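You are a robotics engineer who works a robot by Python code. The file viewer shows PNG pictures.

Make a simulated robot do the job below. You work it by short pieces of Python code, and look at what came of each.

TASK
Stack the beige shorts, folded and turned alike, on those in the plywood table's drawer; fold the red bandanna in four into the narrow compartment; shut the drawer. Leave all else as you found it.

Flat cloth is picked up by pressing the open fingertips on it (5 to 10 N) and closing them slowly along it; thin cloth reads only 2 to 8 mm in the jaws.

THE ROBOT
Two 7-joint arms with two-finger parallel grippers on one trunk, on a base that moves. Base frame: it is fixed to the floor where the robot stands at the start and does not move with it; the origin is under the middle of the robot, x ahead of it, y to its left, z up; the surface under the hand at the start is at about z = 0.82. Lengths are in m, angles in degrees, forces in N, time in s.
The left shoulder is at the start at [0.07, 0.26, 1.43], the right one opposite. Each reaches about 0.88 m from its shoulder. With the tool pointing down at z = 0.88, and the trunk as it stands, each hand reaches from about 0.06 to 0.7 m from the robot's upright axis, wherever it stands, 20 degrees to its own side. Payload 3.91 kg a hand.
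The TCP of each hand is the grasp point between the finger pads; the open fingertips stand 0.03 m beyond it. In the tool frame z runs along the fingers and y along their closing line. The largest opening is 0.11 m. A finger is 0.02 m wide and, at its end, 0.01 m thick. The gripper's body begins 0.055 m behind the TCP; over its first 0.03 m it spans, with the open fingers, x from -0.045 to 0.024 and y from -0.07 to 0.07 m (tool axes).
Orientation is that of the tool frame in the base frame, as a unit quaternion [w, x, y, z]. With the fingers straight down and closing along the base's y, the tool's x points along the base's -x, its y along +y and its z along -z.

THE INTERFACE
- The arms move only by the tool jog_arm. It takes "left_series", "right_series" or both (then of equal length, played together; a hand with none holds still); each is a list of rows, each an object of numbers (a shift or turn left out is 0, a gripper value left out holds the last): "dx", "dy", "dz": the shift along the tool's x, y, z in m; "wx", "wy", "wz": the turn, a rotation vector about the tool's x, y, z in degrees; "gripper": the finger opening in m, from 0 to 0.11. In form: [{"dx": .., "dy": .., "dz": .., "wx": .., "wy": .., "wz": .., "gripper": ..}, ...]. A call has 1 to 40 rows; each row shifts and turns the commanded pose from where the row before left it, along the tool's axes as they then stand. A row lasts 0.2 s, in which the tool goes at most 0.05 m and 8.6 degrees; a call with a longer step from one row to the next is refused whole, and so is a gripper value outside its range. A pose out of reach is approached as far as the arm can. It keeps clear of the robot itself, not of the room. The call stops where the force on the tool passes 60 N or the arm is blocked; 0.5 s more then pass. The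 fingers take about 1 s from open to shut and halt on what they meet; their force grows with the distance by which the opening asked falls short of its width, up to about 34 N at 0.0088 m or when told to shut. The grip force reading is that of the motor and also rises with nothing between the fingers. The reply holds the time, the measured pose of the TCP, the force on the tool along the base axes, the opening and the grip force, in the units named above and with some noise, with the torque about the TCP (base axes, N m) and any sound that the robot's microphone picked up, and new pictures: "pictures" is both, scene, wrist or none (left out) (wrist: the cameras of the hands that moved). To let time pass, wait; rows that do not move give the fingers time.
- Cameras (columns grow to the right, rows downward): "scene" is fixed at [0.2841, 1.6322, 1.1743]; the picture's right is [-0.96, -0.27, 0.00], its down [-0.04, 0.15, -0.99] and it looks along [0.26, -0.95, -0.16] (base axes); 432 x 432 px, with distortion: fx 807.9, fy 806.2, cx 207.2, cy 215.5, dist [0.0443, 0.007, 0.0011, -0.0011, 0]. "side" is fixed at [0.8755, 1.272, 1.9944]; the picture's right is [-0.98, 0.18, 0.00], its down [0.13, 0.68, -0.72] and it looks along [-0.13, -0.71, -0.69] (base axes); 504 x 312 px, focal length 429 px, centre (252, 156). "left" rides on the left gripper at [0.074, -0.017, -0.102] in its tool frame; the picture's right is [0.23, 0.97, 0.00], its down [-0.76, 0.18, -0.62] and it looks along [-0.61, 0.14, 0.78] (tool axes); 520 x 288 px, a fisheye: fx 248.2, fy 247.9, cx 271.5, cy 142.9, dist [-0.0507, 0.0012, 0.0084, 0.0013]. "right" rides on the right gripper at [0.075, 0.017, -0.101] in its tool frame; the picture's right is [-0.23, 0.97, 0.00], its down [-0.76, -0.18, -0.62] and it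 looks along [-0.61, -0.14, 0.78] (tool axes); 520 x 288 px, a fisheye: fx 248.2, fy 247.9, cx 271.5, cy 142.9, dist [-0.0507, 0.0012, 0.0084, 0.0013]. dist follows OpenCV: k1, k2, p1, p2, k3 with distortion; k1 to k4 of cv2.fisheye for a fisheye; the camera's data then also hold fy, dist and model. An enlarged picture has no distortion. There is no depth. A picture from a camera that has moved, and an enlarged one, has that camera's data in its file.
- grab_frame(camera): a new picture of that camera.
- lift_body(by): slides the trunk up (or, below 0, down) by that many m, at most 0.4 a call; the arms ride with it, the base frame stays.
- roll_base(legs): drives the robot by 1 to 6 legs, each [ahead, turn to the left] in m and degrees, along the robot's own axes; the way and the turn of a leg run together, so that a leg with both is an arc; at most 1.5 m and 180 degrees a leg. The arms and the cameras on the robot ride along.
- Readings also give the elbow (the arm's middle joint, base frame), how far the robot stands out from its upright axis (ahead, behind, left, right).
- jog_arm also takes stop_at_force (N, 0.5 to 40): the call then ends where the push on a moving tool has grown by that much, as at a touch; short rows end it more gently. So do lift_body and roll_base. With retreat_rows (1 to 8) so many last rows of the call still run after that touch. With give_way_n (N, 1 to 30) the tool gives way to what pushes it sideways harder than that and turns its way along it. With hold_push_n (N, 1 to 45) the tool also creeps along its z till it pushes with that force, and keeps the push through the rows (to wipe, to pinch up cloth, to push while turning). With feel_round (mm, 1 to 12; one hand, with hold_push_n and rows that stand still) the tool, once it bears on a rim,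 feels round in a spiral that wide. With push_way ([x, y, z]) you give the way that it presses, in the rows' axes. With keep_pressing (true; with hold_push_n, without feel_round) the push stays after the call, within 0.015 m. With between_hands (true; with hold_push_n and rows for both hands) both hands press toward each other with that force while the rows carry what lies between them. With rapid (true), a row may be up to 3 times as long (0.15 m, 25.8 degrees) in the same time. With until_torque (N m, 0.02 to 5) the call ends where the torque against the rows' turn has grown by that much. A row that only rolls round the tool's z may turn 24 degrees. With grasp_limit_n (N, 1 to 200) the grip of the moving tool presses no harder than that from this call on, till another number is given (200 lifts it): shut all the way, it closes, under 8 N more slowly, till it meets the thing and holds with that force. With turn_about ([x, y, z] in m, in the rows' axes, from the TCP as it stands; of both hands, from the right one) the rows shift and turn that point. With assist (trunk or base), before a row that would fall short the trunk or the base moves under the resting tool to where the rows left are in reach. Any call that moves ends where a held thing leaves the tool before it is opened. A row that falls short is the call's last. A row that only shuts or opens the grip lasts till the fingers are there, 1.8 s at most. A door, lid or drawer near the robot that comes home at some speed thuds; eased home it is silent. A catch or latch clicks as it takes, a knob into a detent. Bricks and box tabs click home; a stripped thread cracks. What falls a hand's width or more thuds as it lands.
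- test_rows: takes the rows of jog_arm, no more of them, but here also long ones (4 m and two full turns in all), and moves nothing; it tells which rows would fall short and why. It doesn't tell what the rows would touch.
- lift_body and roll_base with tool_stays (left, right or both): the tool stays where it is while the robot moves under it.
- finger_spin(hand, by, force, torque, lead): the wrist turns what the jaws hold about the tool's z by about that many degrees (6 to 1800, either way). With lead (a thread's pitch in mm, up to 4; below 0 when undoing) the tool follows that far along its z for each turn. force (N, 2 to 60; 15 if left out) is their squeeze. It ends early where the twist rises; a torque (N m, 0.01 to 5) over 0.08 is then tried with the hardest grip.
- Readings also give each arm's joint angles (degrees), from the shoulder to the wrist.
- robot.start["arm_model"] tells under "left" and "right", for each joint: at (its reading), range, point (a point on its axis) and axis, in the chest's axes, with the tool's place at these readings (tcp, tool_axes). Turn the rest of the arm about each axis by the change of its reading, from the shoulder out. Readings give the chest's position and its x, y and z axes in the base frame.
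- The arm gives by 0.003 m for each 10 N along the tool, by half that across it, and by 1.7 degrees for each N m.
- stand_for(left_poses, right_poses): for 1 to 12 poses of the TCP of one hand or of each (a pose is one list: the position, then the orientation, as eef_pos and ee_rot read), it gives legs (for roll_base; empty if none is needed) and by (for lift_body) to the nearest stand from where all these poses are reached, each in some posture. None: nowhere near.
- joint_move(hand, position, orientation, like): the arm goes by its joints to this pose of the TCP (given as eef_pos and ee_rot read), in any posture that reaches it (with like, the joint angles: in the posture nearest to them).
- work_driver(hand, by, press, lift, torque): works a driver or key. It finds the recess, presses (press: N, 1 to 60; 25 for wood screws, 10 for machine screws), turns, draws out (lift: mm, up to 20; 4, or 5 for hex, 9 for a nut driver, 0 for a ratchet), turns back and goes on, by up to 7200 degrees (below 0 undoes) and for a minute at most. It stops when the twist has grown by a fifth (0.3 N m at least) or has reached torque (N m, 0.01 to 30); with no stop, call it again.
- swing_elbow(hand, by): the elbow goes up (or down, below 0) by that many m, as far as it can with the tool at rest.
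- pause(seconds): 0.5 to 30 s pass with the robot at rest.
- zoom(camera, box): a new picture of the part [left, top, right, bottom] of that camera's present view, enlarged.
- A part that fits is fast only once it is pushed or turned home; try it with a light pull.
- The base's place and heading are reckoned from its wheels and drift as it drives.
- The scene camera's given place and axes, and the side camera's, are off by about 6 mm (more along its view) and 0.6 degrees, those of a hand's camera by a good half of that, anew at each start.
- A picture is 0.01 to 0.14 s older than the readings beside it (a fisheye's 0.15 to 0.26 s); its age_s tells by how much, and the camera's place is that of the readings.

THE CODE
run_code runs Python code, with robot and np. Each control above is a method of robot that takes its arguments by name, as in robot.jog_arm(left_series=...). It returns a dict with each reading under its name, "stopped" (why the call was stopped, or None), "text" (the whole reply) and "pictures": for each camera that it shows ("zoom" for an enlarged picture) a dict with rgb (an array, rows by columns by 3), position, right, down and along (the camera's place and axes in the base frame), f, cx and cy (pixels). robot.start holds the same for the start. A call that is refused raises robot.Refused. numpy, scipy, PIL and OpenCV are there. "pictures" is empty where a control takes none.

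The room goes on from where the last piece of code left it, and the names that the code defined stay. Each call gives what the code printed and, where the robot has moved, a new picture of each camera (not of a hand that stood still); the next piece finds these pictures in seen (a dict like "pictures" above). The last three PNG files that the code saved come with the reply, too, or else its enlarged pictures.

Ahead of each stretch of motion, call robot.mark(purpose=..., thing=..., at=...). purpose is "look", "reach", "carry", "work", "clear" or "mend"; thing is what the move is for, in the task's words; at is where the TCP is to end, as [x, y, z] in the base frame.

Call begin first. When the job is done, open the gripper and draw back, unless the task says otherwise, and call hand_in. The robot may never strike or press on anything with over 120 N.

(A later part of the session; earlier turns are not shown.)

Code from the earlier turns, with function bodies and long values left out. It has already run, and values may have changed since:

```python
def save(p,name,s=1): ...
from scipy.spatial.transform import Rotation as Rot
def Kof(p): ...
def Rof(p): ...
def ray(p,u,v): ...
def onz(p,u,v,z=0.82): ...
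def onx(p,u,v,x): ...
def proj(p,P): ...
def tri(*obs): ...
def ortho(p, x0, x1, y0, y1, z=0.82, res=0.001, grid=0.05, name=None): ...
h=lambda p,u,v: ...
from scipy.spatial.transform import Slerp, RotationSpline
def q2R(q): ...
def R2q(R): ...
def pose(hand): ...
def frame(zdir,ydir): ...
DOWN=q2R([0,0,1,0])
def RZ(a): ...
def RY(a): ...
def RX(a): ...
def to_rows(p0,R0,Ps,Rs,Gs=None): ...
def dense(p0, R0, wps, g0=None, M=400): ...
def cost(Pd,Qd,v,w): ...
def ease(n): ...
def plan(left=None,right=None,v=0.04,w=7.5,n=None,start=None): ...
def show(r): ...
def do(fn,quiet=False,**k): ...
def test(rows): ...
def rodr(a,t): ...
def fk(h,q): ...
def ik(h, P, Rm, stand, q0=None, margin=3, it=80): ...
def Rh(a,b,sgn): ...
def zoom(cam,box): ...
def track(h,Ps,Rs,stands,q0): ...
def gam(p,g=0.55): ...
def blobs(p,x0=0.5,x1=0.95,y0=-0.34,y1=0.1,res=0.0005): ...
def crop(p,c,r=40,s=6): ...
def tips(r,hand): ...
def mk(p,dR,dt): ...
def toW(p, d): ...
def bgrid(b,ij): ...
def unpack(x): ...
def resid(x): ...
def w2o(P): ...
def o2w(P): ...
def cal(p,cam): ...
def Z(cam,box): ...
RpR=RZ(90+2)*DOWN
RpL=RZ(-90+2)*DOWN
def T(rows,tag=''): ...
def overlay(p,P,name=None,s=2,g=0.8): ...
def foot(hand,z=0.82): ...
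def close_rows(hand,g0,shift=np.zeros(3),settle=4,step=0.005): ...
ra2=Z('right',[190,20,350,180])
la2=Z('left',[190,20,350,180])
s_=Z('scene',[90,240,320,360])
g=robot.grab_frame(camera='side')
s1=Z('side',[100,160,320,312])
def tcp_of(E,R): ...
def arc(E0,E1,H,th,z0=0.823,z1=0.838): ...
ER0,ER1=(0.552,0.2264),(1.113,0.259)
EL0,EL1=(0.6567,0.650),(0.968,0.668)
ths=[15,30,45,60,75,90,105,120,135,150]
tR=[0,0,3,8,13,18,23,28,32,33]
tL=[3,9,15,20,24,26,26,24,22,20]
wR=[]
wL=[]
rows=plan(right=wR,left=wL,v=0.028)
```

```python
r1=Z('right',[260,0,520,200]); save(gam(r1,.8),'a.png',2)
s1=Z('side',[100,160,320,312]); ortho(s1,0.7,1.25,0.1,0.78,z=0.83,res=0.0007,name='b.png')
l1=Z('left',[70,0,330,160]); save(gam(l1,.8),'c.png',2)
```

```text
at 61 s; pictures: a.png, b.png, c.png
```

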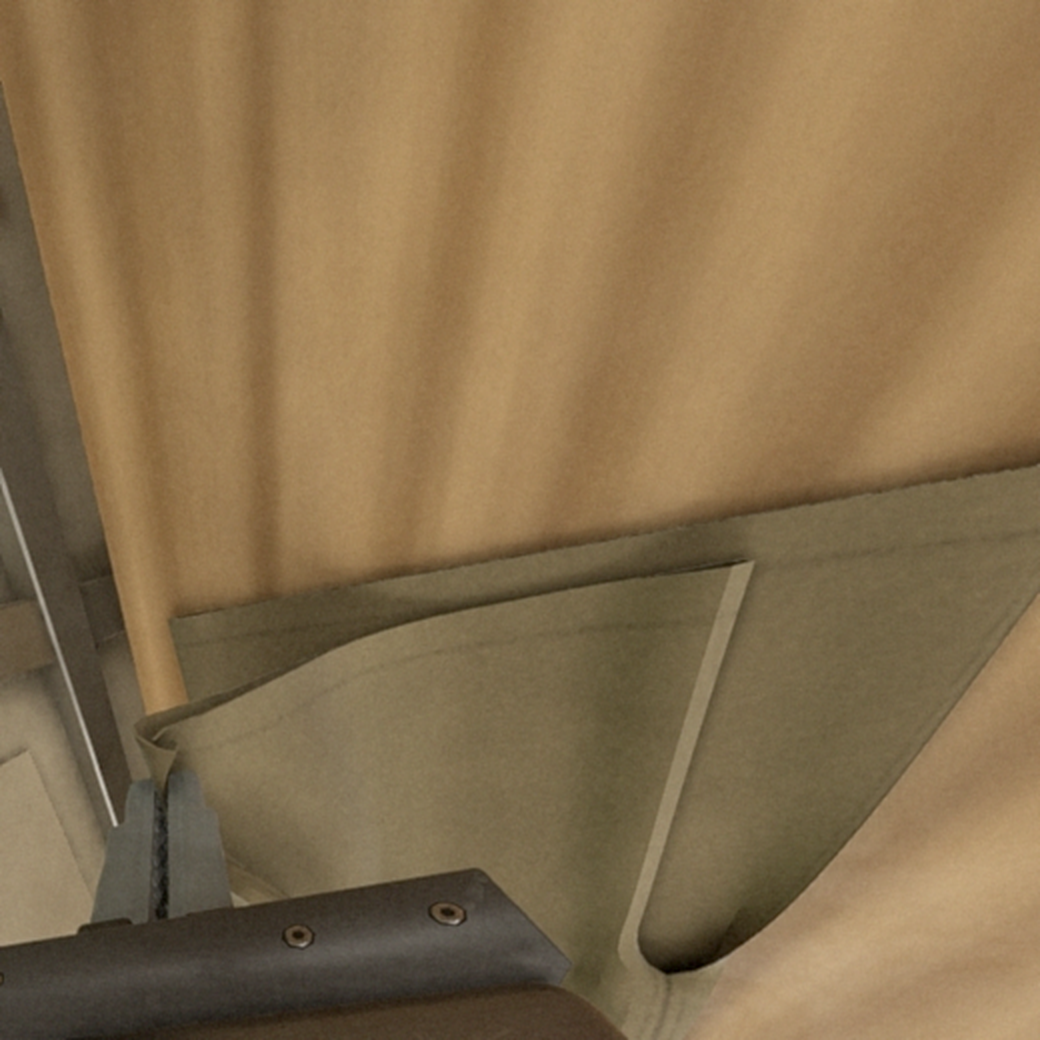

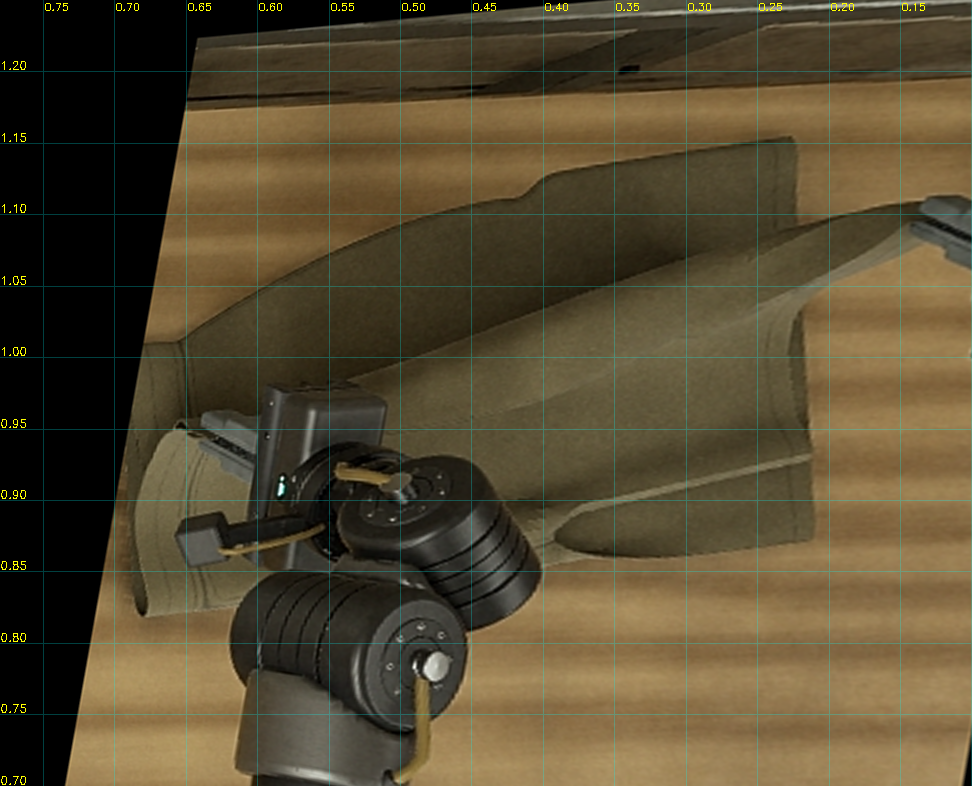

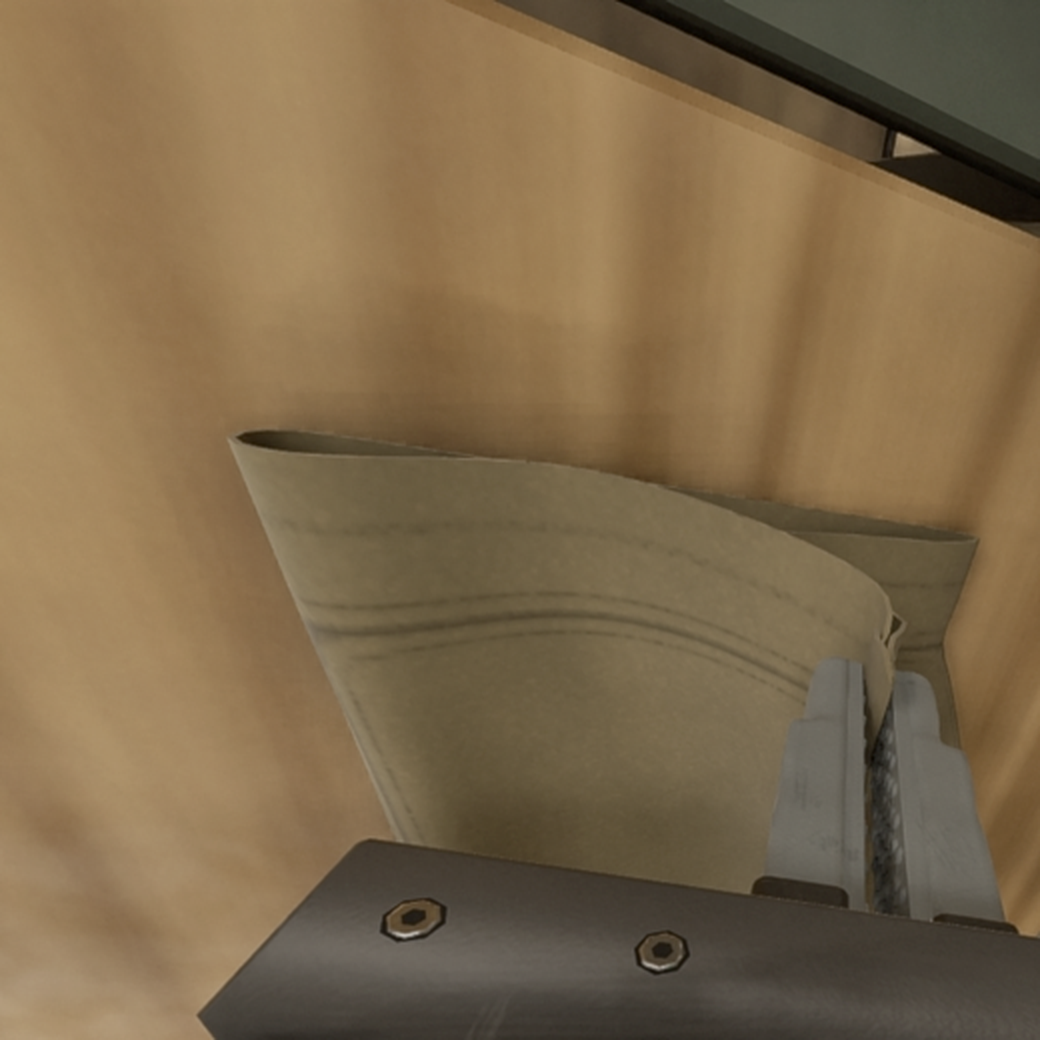

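```python
RR=lambda t,y=1.5: RZ(y)*RY(-t)*RpR
RLf=lambda t,y=1.5: RZ(y)*RY(-t)*RpL
def W(E,R,g=None): return (tcp_of(E,R),R,g)
rows=plan(right=[W((0.97,0.251,1.035),RR(27)),W((0.862,0.247,1.092),RR(20))],left=[W((0.90,0.664,0.935),RLf(23)),W((0.848,0.660,0.962),RLf(26))],v=0.028)
if T(rows):
    robot.mark(purpose='mend',thing='beige shorts',at=list(tcp_of((0.862,0.247,1.092),RR(20))))
    r=do('jog_arm',**rows)
    save(Z('side',[100,150,320,312]),'a.png',2); save(Z('scene',[0,130,230,380]),'b.png',2)
    r1=Z('right',[150,0,450,200]); overlay(r1,[[0.872,0.212,0.825],[0.828,0.395,0.825]],'c.png')
```

```text
11 every row is in reach
t 63.8 stopped None | base [0.293, 0.4789, 1.8] chest z 1.4287
  left [0.8357, 0.6595, 0.9892] [0.159, 0.667, 0.711, 0.157] F [0.0, -0.7, -0.7] gap 0.0048 gf 22.1 elb [0.488, 0.7579, 1.074] q [16.3, 2.6, -11.7, 99.0, -41.9, -88.8, -34.5]
  right [0.8518, 0.2455, 1.1195] [-0.123, 0.717, -0.675, 0.126] F [0.3, 0.4, -0.6] gap 0.0032 gf 33.6 elb [0.697, 0.028, 1.438] q [93.4, 37.2, -107.6, 109.8, -68.0, -22.0, 68.9]
  > left joints allow a turn about the tool's z of: [180.0, -310.0]
  > right joints allow a turn about the tool's z of: [100.0, -250.0]
at 65 s; pictures: scene, right, left, side, a.png, b.png, c.png
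```

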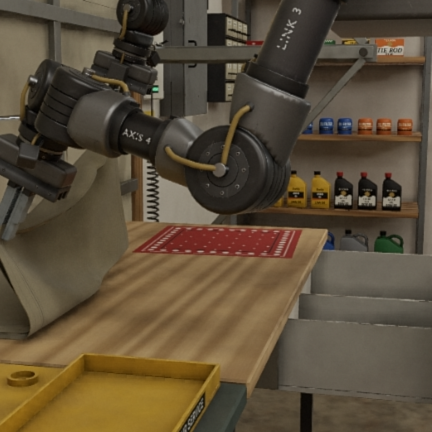

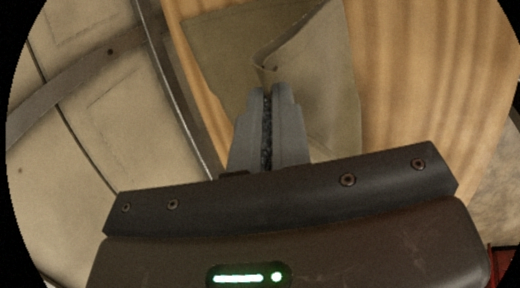

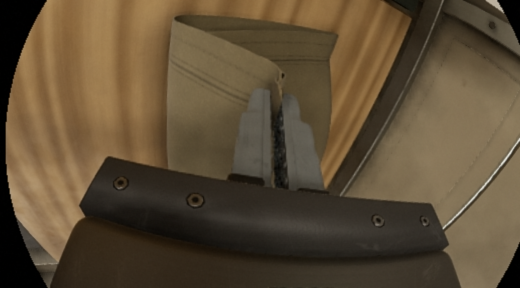

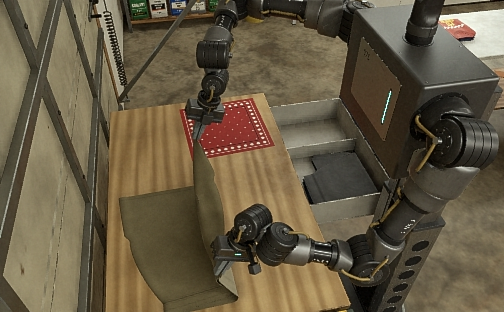

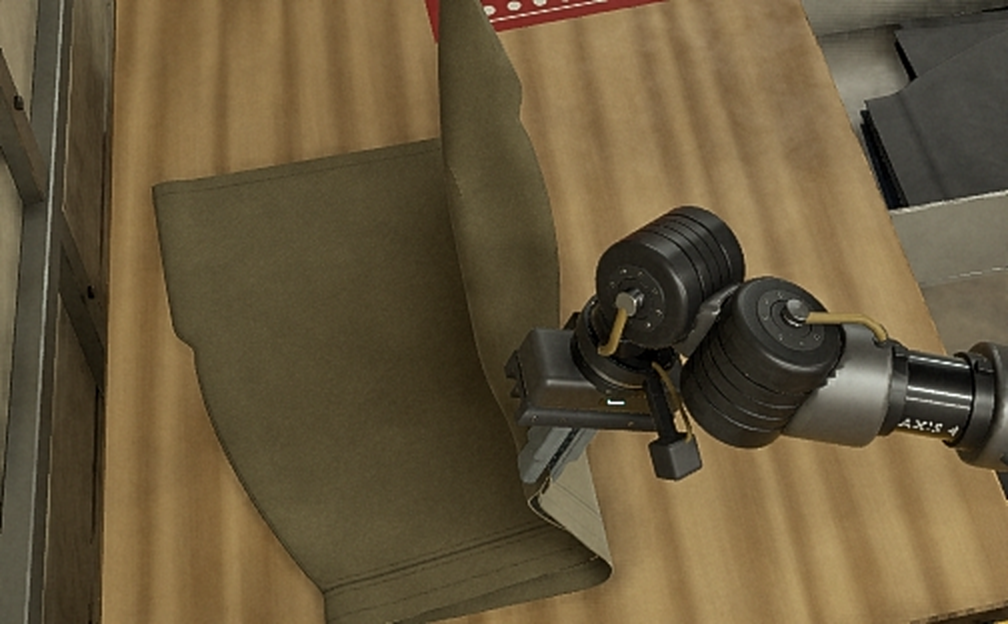

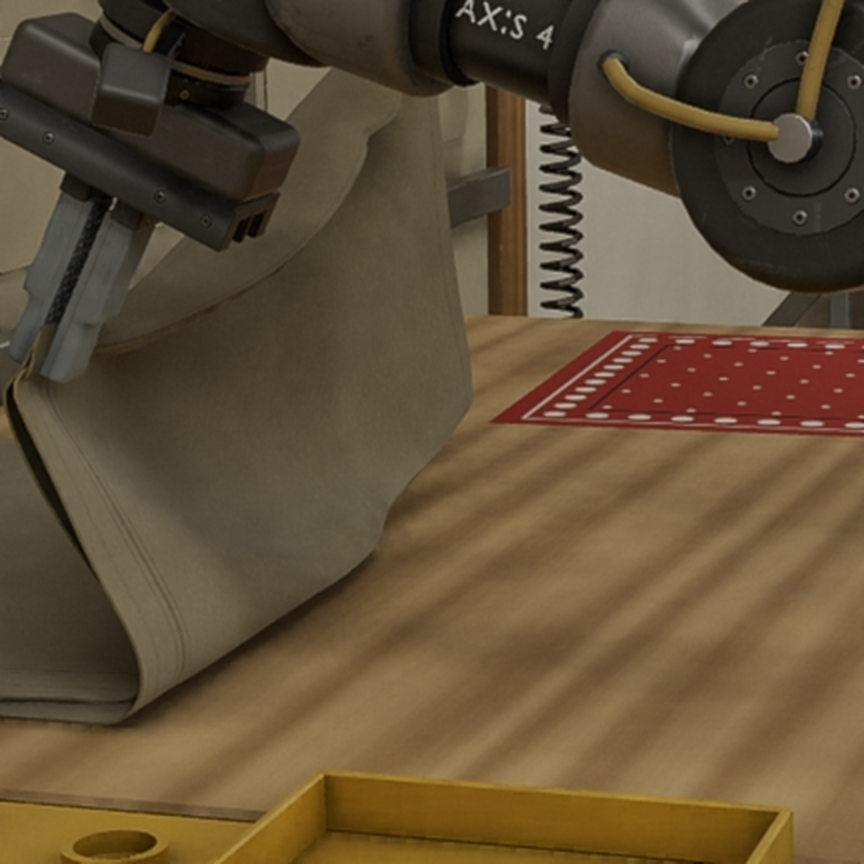

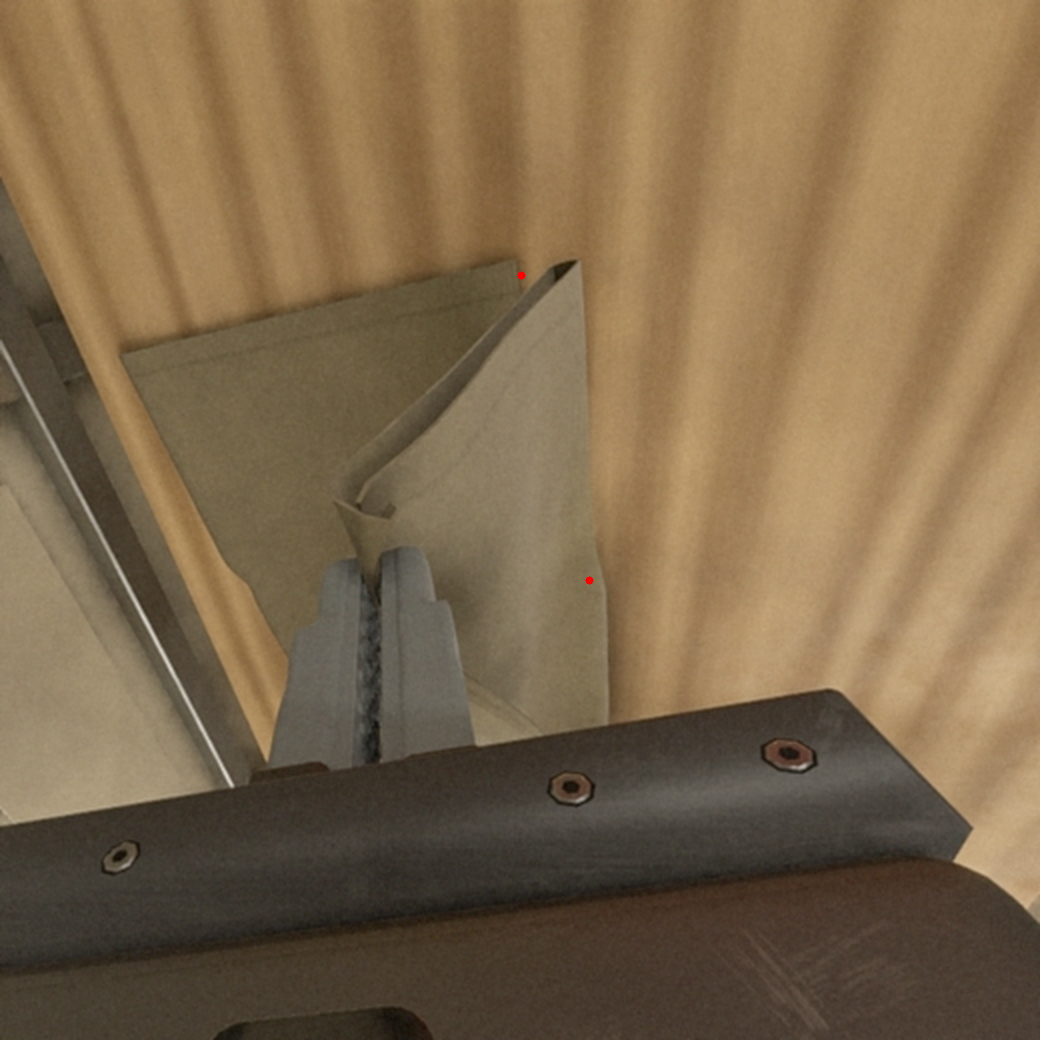

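```python
sb=Z('scene',[0,130,230,380])
X,e=tri((sb,471/2,400/2),(r1,290,131)); E=np.array([0.862,0.247,1.092]); print(X,e,np.linalg.norm(X-E))
print('lower inseam corner',onz(r1,515/2,260/2,0.825),'lower hem corner',onz(r1,61,177,0.826))
l1=Z('left',[120,0,380,180]); save(l1,'a.png',2)
```

```text
[0.8393 0.2078 0.8628] [0.0013, 0.0013] 0.23361496874008444
lower inseam corner [0.8746 0.2054 0.825 ] lower hem corner [1.153  0.2211 0.826 ]
at 65 s; pictures: a.png
```

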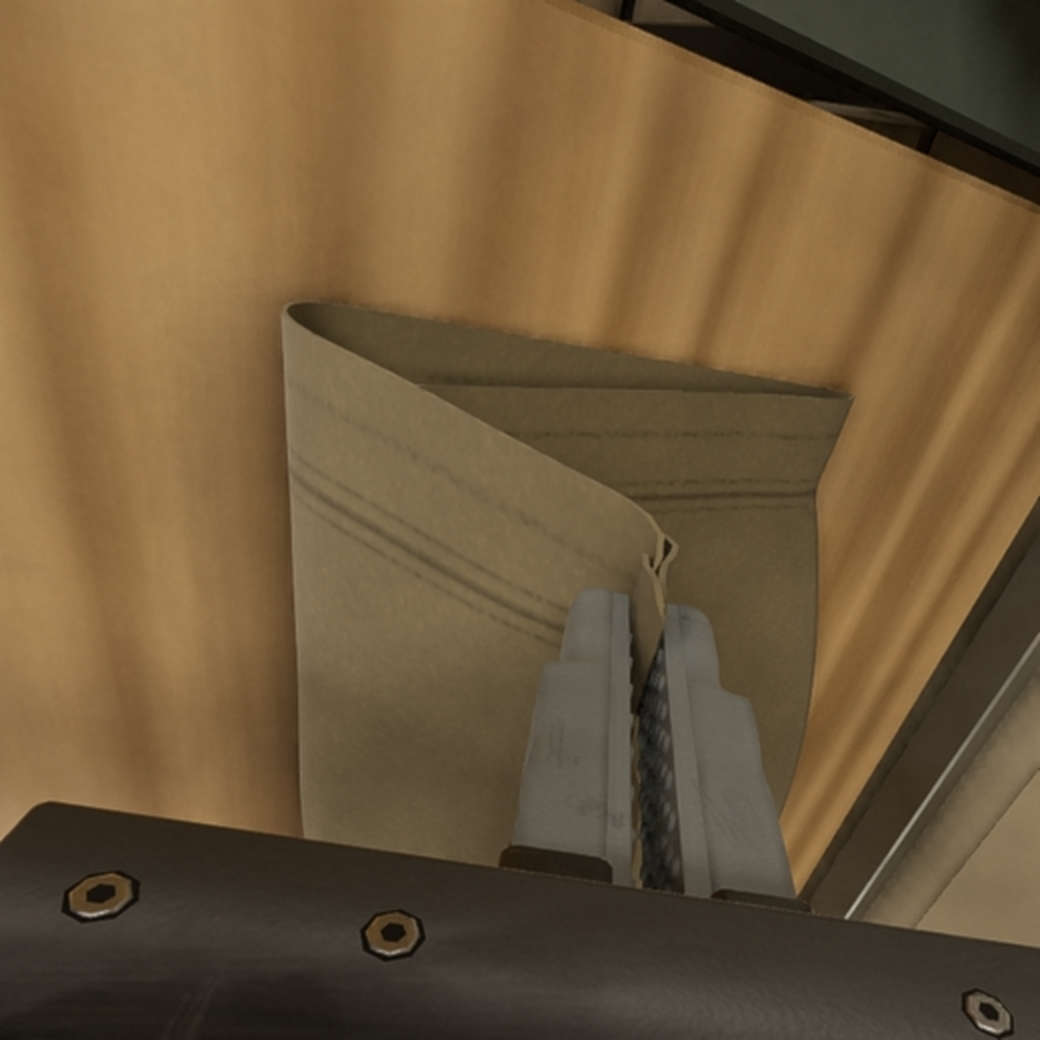

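```python
rows=plan(right=[W((0.897,0.249,1.053),RR(22)),W((0.975,0.252,0.971),RR(28)),W((1.056,0.256,0.892),RR(33))],left=[W((0.868,0.661,0.943),RLf(25)),W((0.905,0.664,0.905),RLf(22)),W((0.942,0.666,0.869),RLf(19))],v=0.024)
if T(rows):
    robot.mark(purpose='work',thing='beige shorts',at=[1.093,0.259,0.868])
    r=do('jog_arm',**rows)
    r=do('lift_body',by=-0.19,tool_stays='both')
    s1=Z('side',[100,160,320,312]); ortho(s1,0.7,1.25,0.1,0.78,z=0.83,res=0.0007,name='a.png')
    save(Z('right',[200,0,520,200]),'b.png',2)
    rows=plan(right=[W((1.108,0.259,0.841),RR(28))],left=[W((0.968,0.668,0.841),RLf(12))],v=0.02); T(rows)
```

```text
13 every row is in reach
t 68.5 stopped None | base [0.293, 0.4789, 1.8] chest z 1.4275
  left [0.9317, 0.6662, 0.8972] [0.119, 0.676, 0.717, 0.12] F [0.0, -0.6, -0.4] gap 0.0048 gf 22.8 elb [0.591, 0.775, 1.133] q [34.9, 5.7, -26.8, 56.8, -29.5, -65.3, -36.6]
  right [1.0384, 0.257, 0.9168] [-0.199, 0.699, -0.657, 0.201] F [-0.7, 0.2, 0.0] gap 0.0032 gf 34.3 elb [0.715, 0.178, 1.2719] q [67.5, 12.8, -113.7, 37.0, -27.1, -9.8, 29.3]
  > left joints allow a turn about the tool's z of: [240.0, -140.0]
  > right joints allow a turn about the tool's z of: [360.0, -230.0]
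t 72.0 stopped None | base [0.293, 0.4789, 1.8] chest z 1.2404
  left [0.9326, 0.6657, 0.8983] [0.117, 0.676, 0.718, 0.116] F [0.0, -0.7, -0.6] gap 0.0048 gf 23.0 elb [0.607, 0.694, 0.962] q [37.4, -9.2, 6.6, 81.5, -50.3, -103.9, -42.5]
  right [1.0387, 0.2571, 0.9167] [-0.199, 0.699, -0.657, 0.199] F [-0.3, 0.7, -0.1] gap 0.0032 gf 34.1 elb [0.731, 0.103, 1.218] q [88.0, 24.8, -108.5, 68.2, -47.6, -17.5, 40.3]
 6 every row is in reach
at 72 s; pictures: scene, right, left, side, a.png, b.png
```

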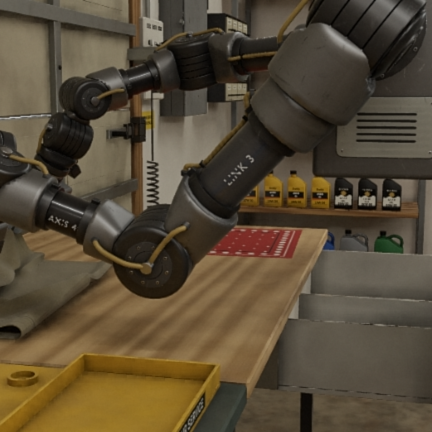

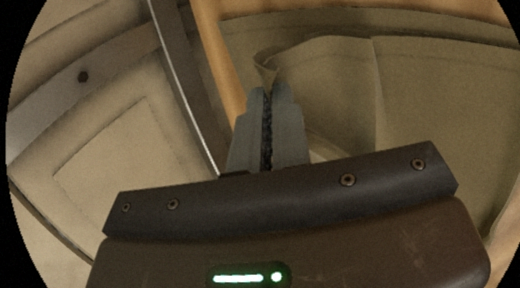

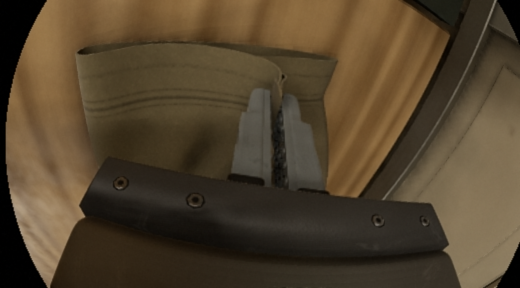

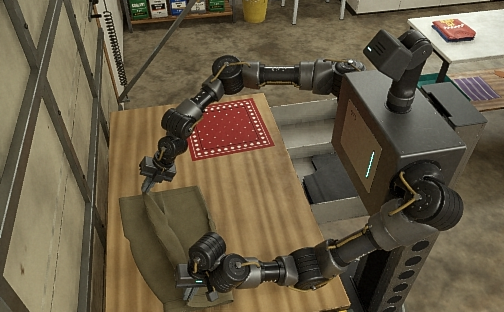

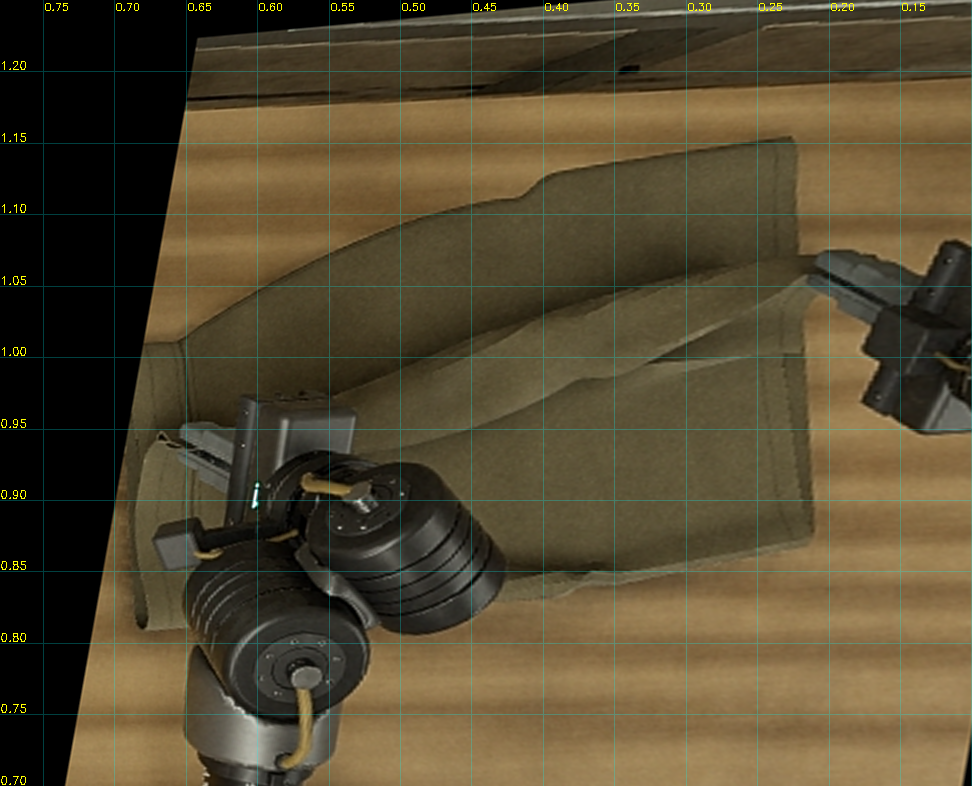

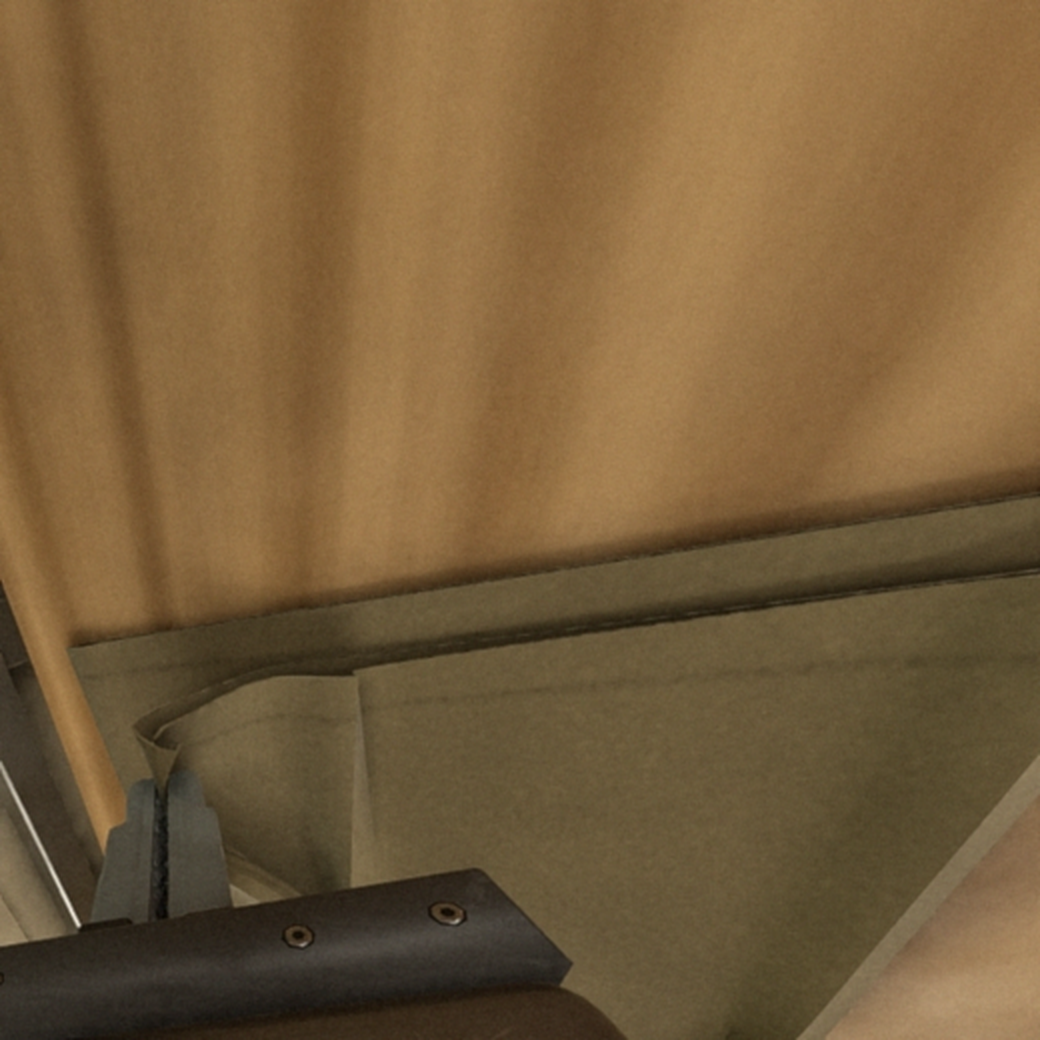

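```python
rows=plan(right=[W((1.114,0.253,0.842),RR(30))],left=[W((0.972,0.668,0.842),RLf(12))],v=0.02)
robot.mark(purpose='work',thing='beige shorts',at=list(tcp_of((1.114,0.253,0.842),RR(30))))
if T(rows):
    r=do('jog_arm',**rows)
    s1=Z('side',[100,160,320,312]); ortho(s1,0.7,1.25,0.1,0.78,z=0.83,res=0.0007,name='a.png')
    rows=plan(right=[W((1.134,0.253,0.851),RR(35),0.03),W((1.14,0.253,0.87),RR(38),0.035)],left=[W((0.992,0.668,0.846),RLf(12),0.03),W((1.005,0.668,0.87),RLf(15),0.035)],v=0.008)
    if T(rows):
        robot.mark(purpose='clear',thing='beige shorts',at=list(tcp_of((1.14,0.253,0.87),RR(38))))
        r=do('jog_arm',**rows)
        s1=Z('side',[100,160,320,312]); ortho(s1,0.7,1.25,0.1,0.78,z=0.83,res=0.0007,name='b.png')
```

```text
6 every row is in reach
t 73.6 stopped None | base [0.293, 0.4789, 1.8] chest z 1.2404
  left [0.9647, 0.668, 0.8704] [0.077, 0.682, 0.723, 0.077] F [0.2, -1.5, -0.5] gap 0.0048 gf 22.7 elb [0.642, 0.72, 0.995] q [44.8, -5.1, 1.6, 62.8, -45.9, -97.2, -41.6]
  right [1.0981, 0.2531, 0.868] [-0.183, 0.704, -0.661, 0.184] F [-1.2, 1.4, 0.4] gap 0.0032 gf 33.8 elb [0.743, 0.206, 1.166] q [80.5, 8.7, -112.4, 27.4, -42.6, 2.6, 26.4]
  > left joints allow a turn about the tool's z of: [240.0, -330.0]
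  > right joints allow a turn about the tool's z of: [360.0, -230.0]
 8 every row is in reach
t 76.2 stopped None | base [0.293, 0.4789, 1.8] chest z 1.2404
  left [0.9981, 0.6679, 0.8983] [0.09, 0.679, 0.723, 0.091] F [-0.2, -0.1, -0.3] gap 0.0336 gf 0.0 elb [0.666, 0.727, 1.026] q [50.8, -3.8, -1.6, 56.2, -43.0, -93.2, -41.9]
  right [1.1224, 0.2523, 0.8938] [-0.229, 0.688, -0.649, 0.229] F [-0.4, 0.3, -0.2] gap 0.0336 gf 0.1 elb [0.743, 0.187, 1.174] q [81.6, 11.7, -110.6, 32.7, -36.7, -3.7, 26.6]
  > left joints allow a turn about the tool's z of: [240.0, -340.0]
  > right joints allow a turn about the tool's z of: [360.0, -230.0]
at 76 s; pictures: scene, right, left, side, a.png, b.png
```

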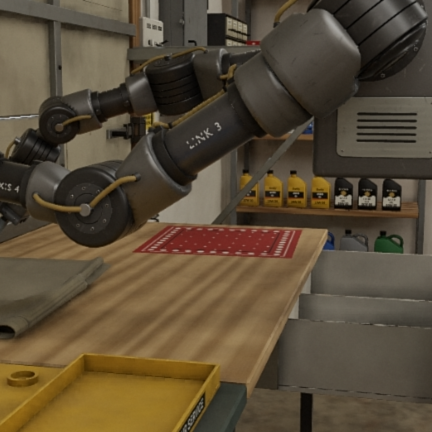

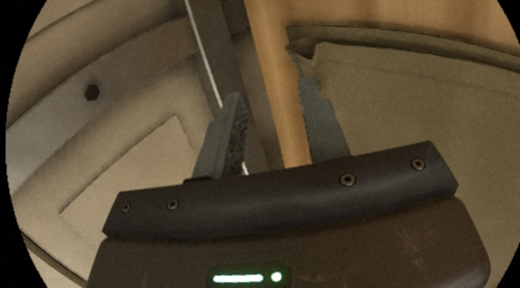

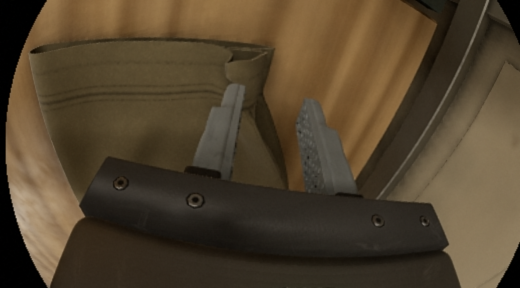

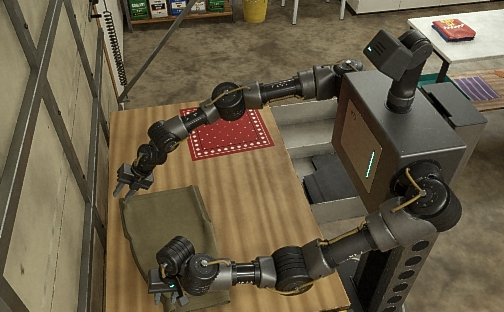

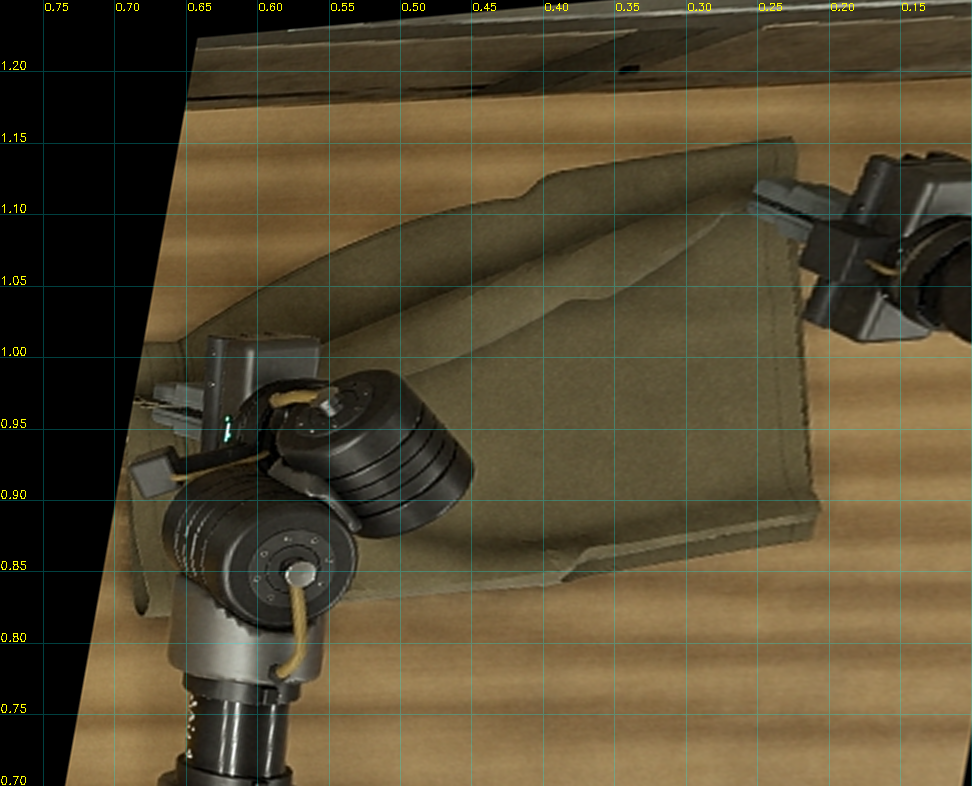

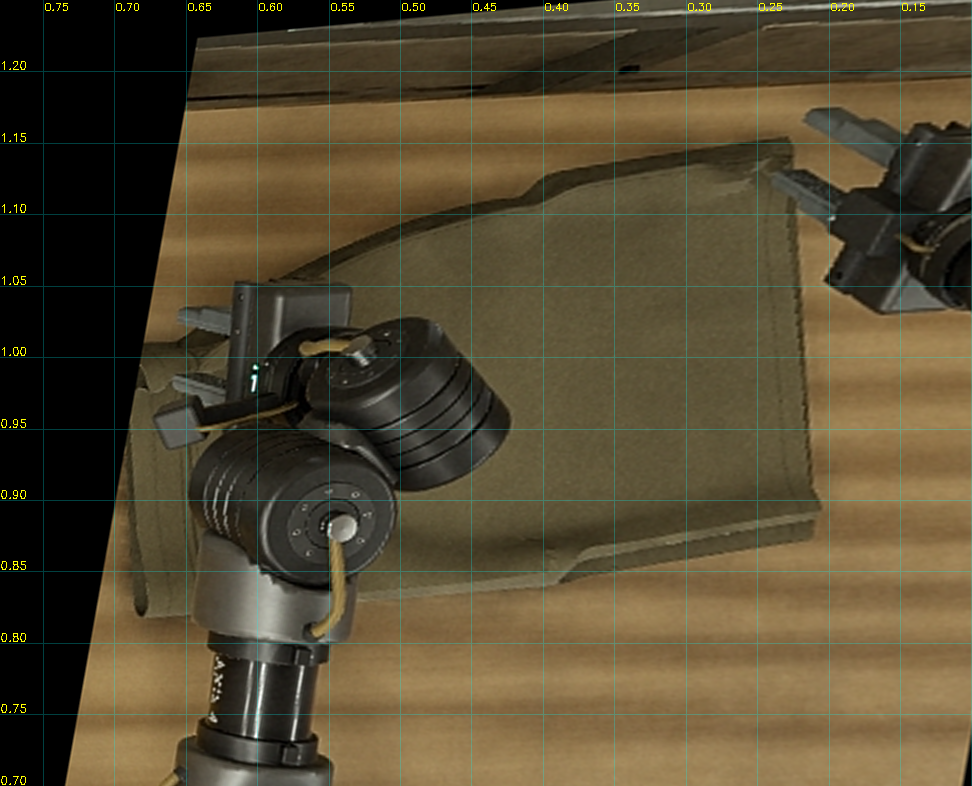

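```python
save(gam(Z('right',[230,0,400,140]),.8),'a.png',1.6); save(gam(Z('left',[170,0,330,140]),.8),'b.png',1.6); save(gam(Z('scene',[0,230,130,350]),.8),'c.png',2)
```

```text
at 76 s; pictures: a.png, b.png, c.png
```

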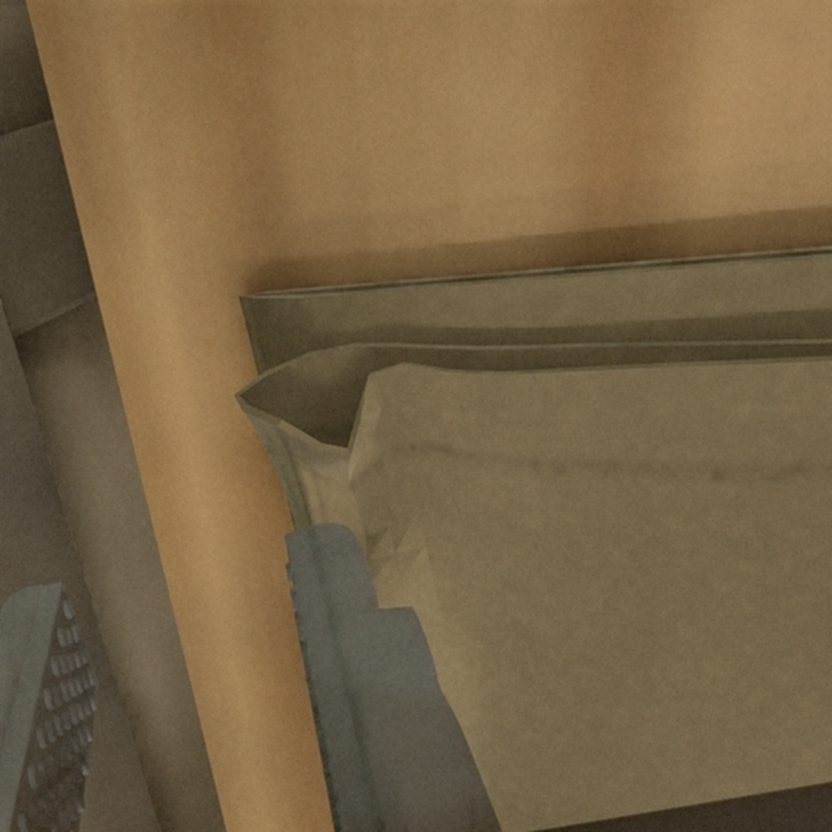

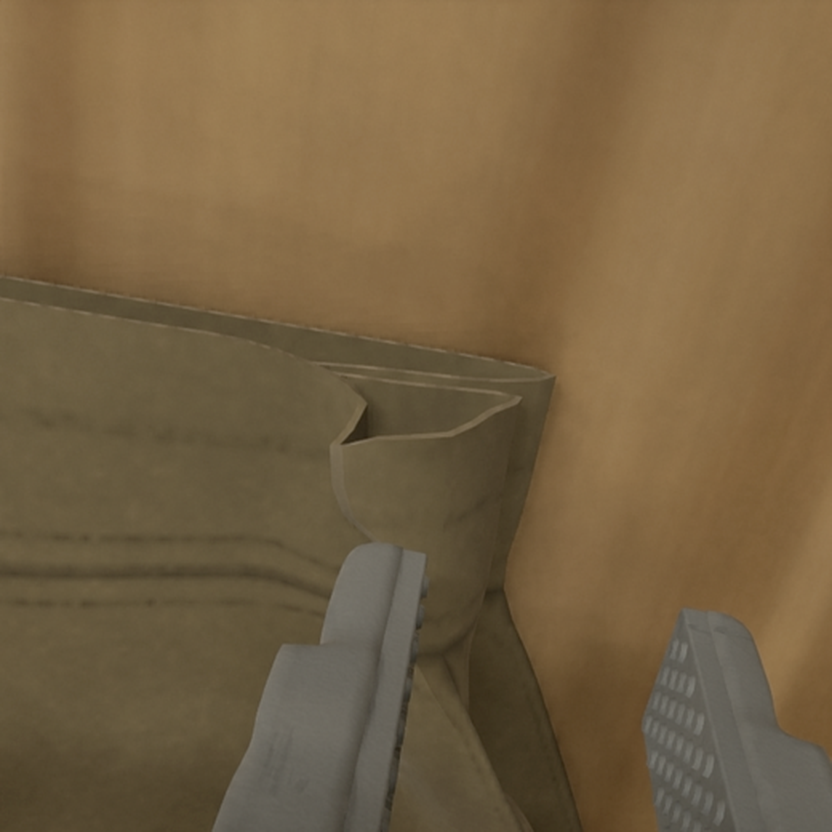

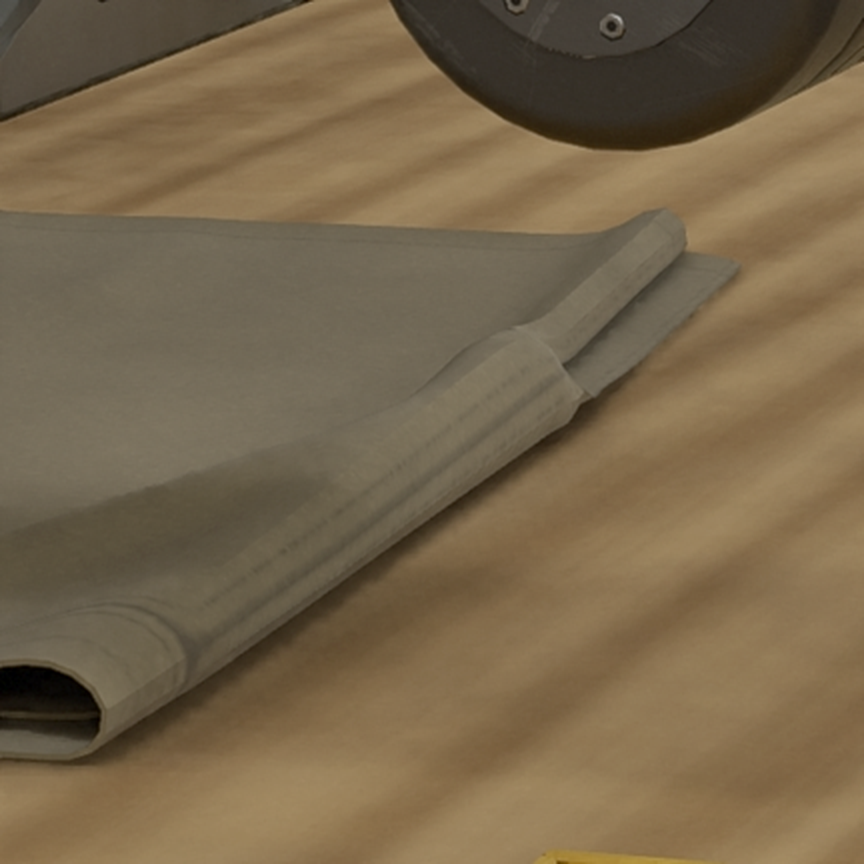

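```python
FL=np.array([0.888,0.421,0.828]); FR=np.array([1.062,0.431,0.828])
def RF(t,yaw): return RZ(3.3)*RY(-t)*RZ(yaw)*DOWN
for tl,tr,yl,yr in ((25,25,0,180),(30,25,0,180),(20,20,0,180),(15,20,0,180),(30,25,0,0),(30,25,-180,180),(35,20,0,180)):
    a,b=RF(tl,yl),RF(tr,yr)
    pl,Rl=pose('left'); pr,Rr=pose('right')
    ml=Slerp([0,1],Rot.concatenate([Rl,a]))(0.55); mr=Slerp([0,1],Rot.concatenate([Rr,b]))(0.55)
    rows=plan(left=[W((0.93,0.55,0.90),ml,0.05),W(FL+[0,0,0.045],a,0.065),W(FL,a)],right=[W((1.09,0.34,0.895),mr,0.05),W(FR+[0,0,0.045],b,0.065),W(FR,b)])
    T(rows,str((tl,tr,yl,yr)))
```

```text
(25, 25, 0, 180) 15 left hand would fall short: row 8, 9, 10, 11, 12 (row 8: the arm would meet the robot's body; short by 0.024 m and 7.0 degrees; another posture of the arm reaches the last pose)
(30, 25, 0, 180) 15 left hand would fall short: row 8, 9, 10, 11, 12 (row 8: the arm would meet the robot's body; short by 0.023 m and 7.0 degrees; another posture of the arm reaches the last pose)
(20, 20, 0, 180) 15 left hand would fall short: row 8, 9, 10, 11, 12, 13 (row 8: the arm would meet the robot's body; short by 0.024 m and 7.0 degrees; another posture of the arm reaches the last pose)
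right hand would fall short: row 14, 15 (row 14: joint 3 at its end (1 is at the shoulder); short by 0.01 m and 0.0 degrees; another posture of the arm reaches the last pose)
(15, 20, 0, 180) 15 left hand would fall short: row 7, 8, 9, 10, 11, 12, 13 (row 7: the arm would meet the robot's body; short by 0.02 m and 7.0 degrees; another posture of the arm reaches the last pose)
right hand would fall short: row 14, 15 (row 14: joint 3 at its end (1 is at the shoulder); short by 0.01 m and 0.0 degrees; another posture of the arm reaches the last pose)
(30, 25, 0, 0) 15 left hand would fall short: row 8, 9, 10, 11, 12 (row 8: the arm would meet the robot's body; short by 0.023 m and 7.0 degrees; another posture of the arm reaches the last pose)
(30, 25, -180, 180) 15 every row is in reach
(35, 20, 0, 180) 15 right hand would fall short: row 14, 15 (row 14: joint 3 at its end (1 is at the shoulder); short by 0.01 m and 0.0 degrees; another posture of the arm reaches the last pose)
at 76 s; pictures: scene, side
```

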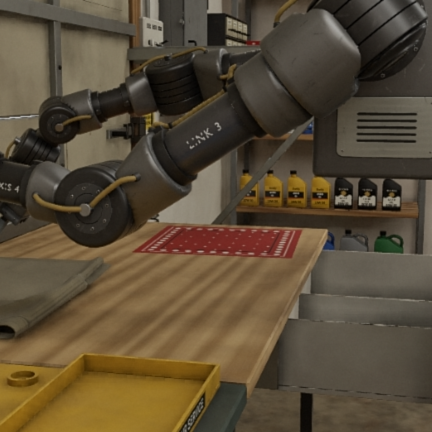

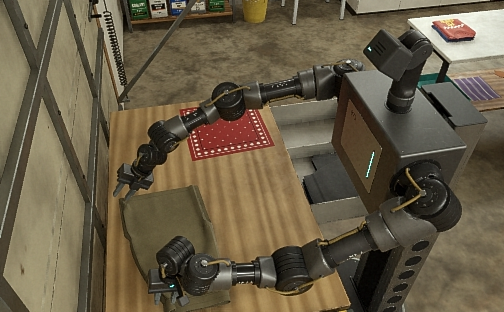

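```python
a,b=RF(25,0),RF(25,180)
T(plan(left=[W((0.97,0.5,0.9),RF(30,-90)),W((1.0,0.45,0.9),RF(30,-90))],right=[W((1.0,0.42,0.9),RF(30,90))]),'same place')
T(plan(left=[W((0.95,0.55,0.9),RF(35,-60)),W((0.95,0.43,0.87),RF(30,0))],right=[W((1.062,0.43,0.87),b)]),'0.11 apart')
for mt,my,mp in ((35,-70,(0.96,0.56,0.89)),(40,-60,(0.96,0.55,0.89)),(30,-85,(0.94,0.52,0.88)),(40,-45,(0.98,0.52,0.89)),(25,-30,(0.98,0.58,0.88))):
    rows=plan(left=[W(mp,RF(mt,my),0.05),W(FL+[0.005,0.005,0.04],RF(28,-3),0.065),W(FL,a)],right=[W((1.09,0.34,0.89),RF(32,140),0.05),W(FR+[0,0,0.04],b,0.065),W(FR,b)])
    T(rows,str((mt,my,mp)))
```

```text
same place 8 left hand would fall short: row 7, 8 (row 7: the arm would meet the other arm; short by 0.023 m and 0.0 degrees; another posture of the arm reaches the last pose)
right hand would fall short: row 7 (row 7: the arm would meet the other arm; short by 0.013 m and 0.0 degrees; another posture of the arm reaches the last pose)
0.11 apart 15 every row is in reach
(35, -70, (0.96, 0.56, 0.89)) 16 every row is in reach
(40, -60, (0.96, 0.55, 0.89)) 16 every row is in reach
(30, -85, (0.94, 0.52, 0.88)) 18 every row is in reach
(40, -45, (0.98, 0.52, 0.89)) 16 every row is in reach
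(25, -30, (0.98, 0.58, 0.88)) 16 every row is in reach
at 76 s; pictures: scene, side
```

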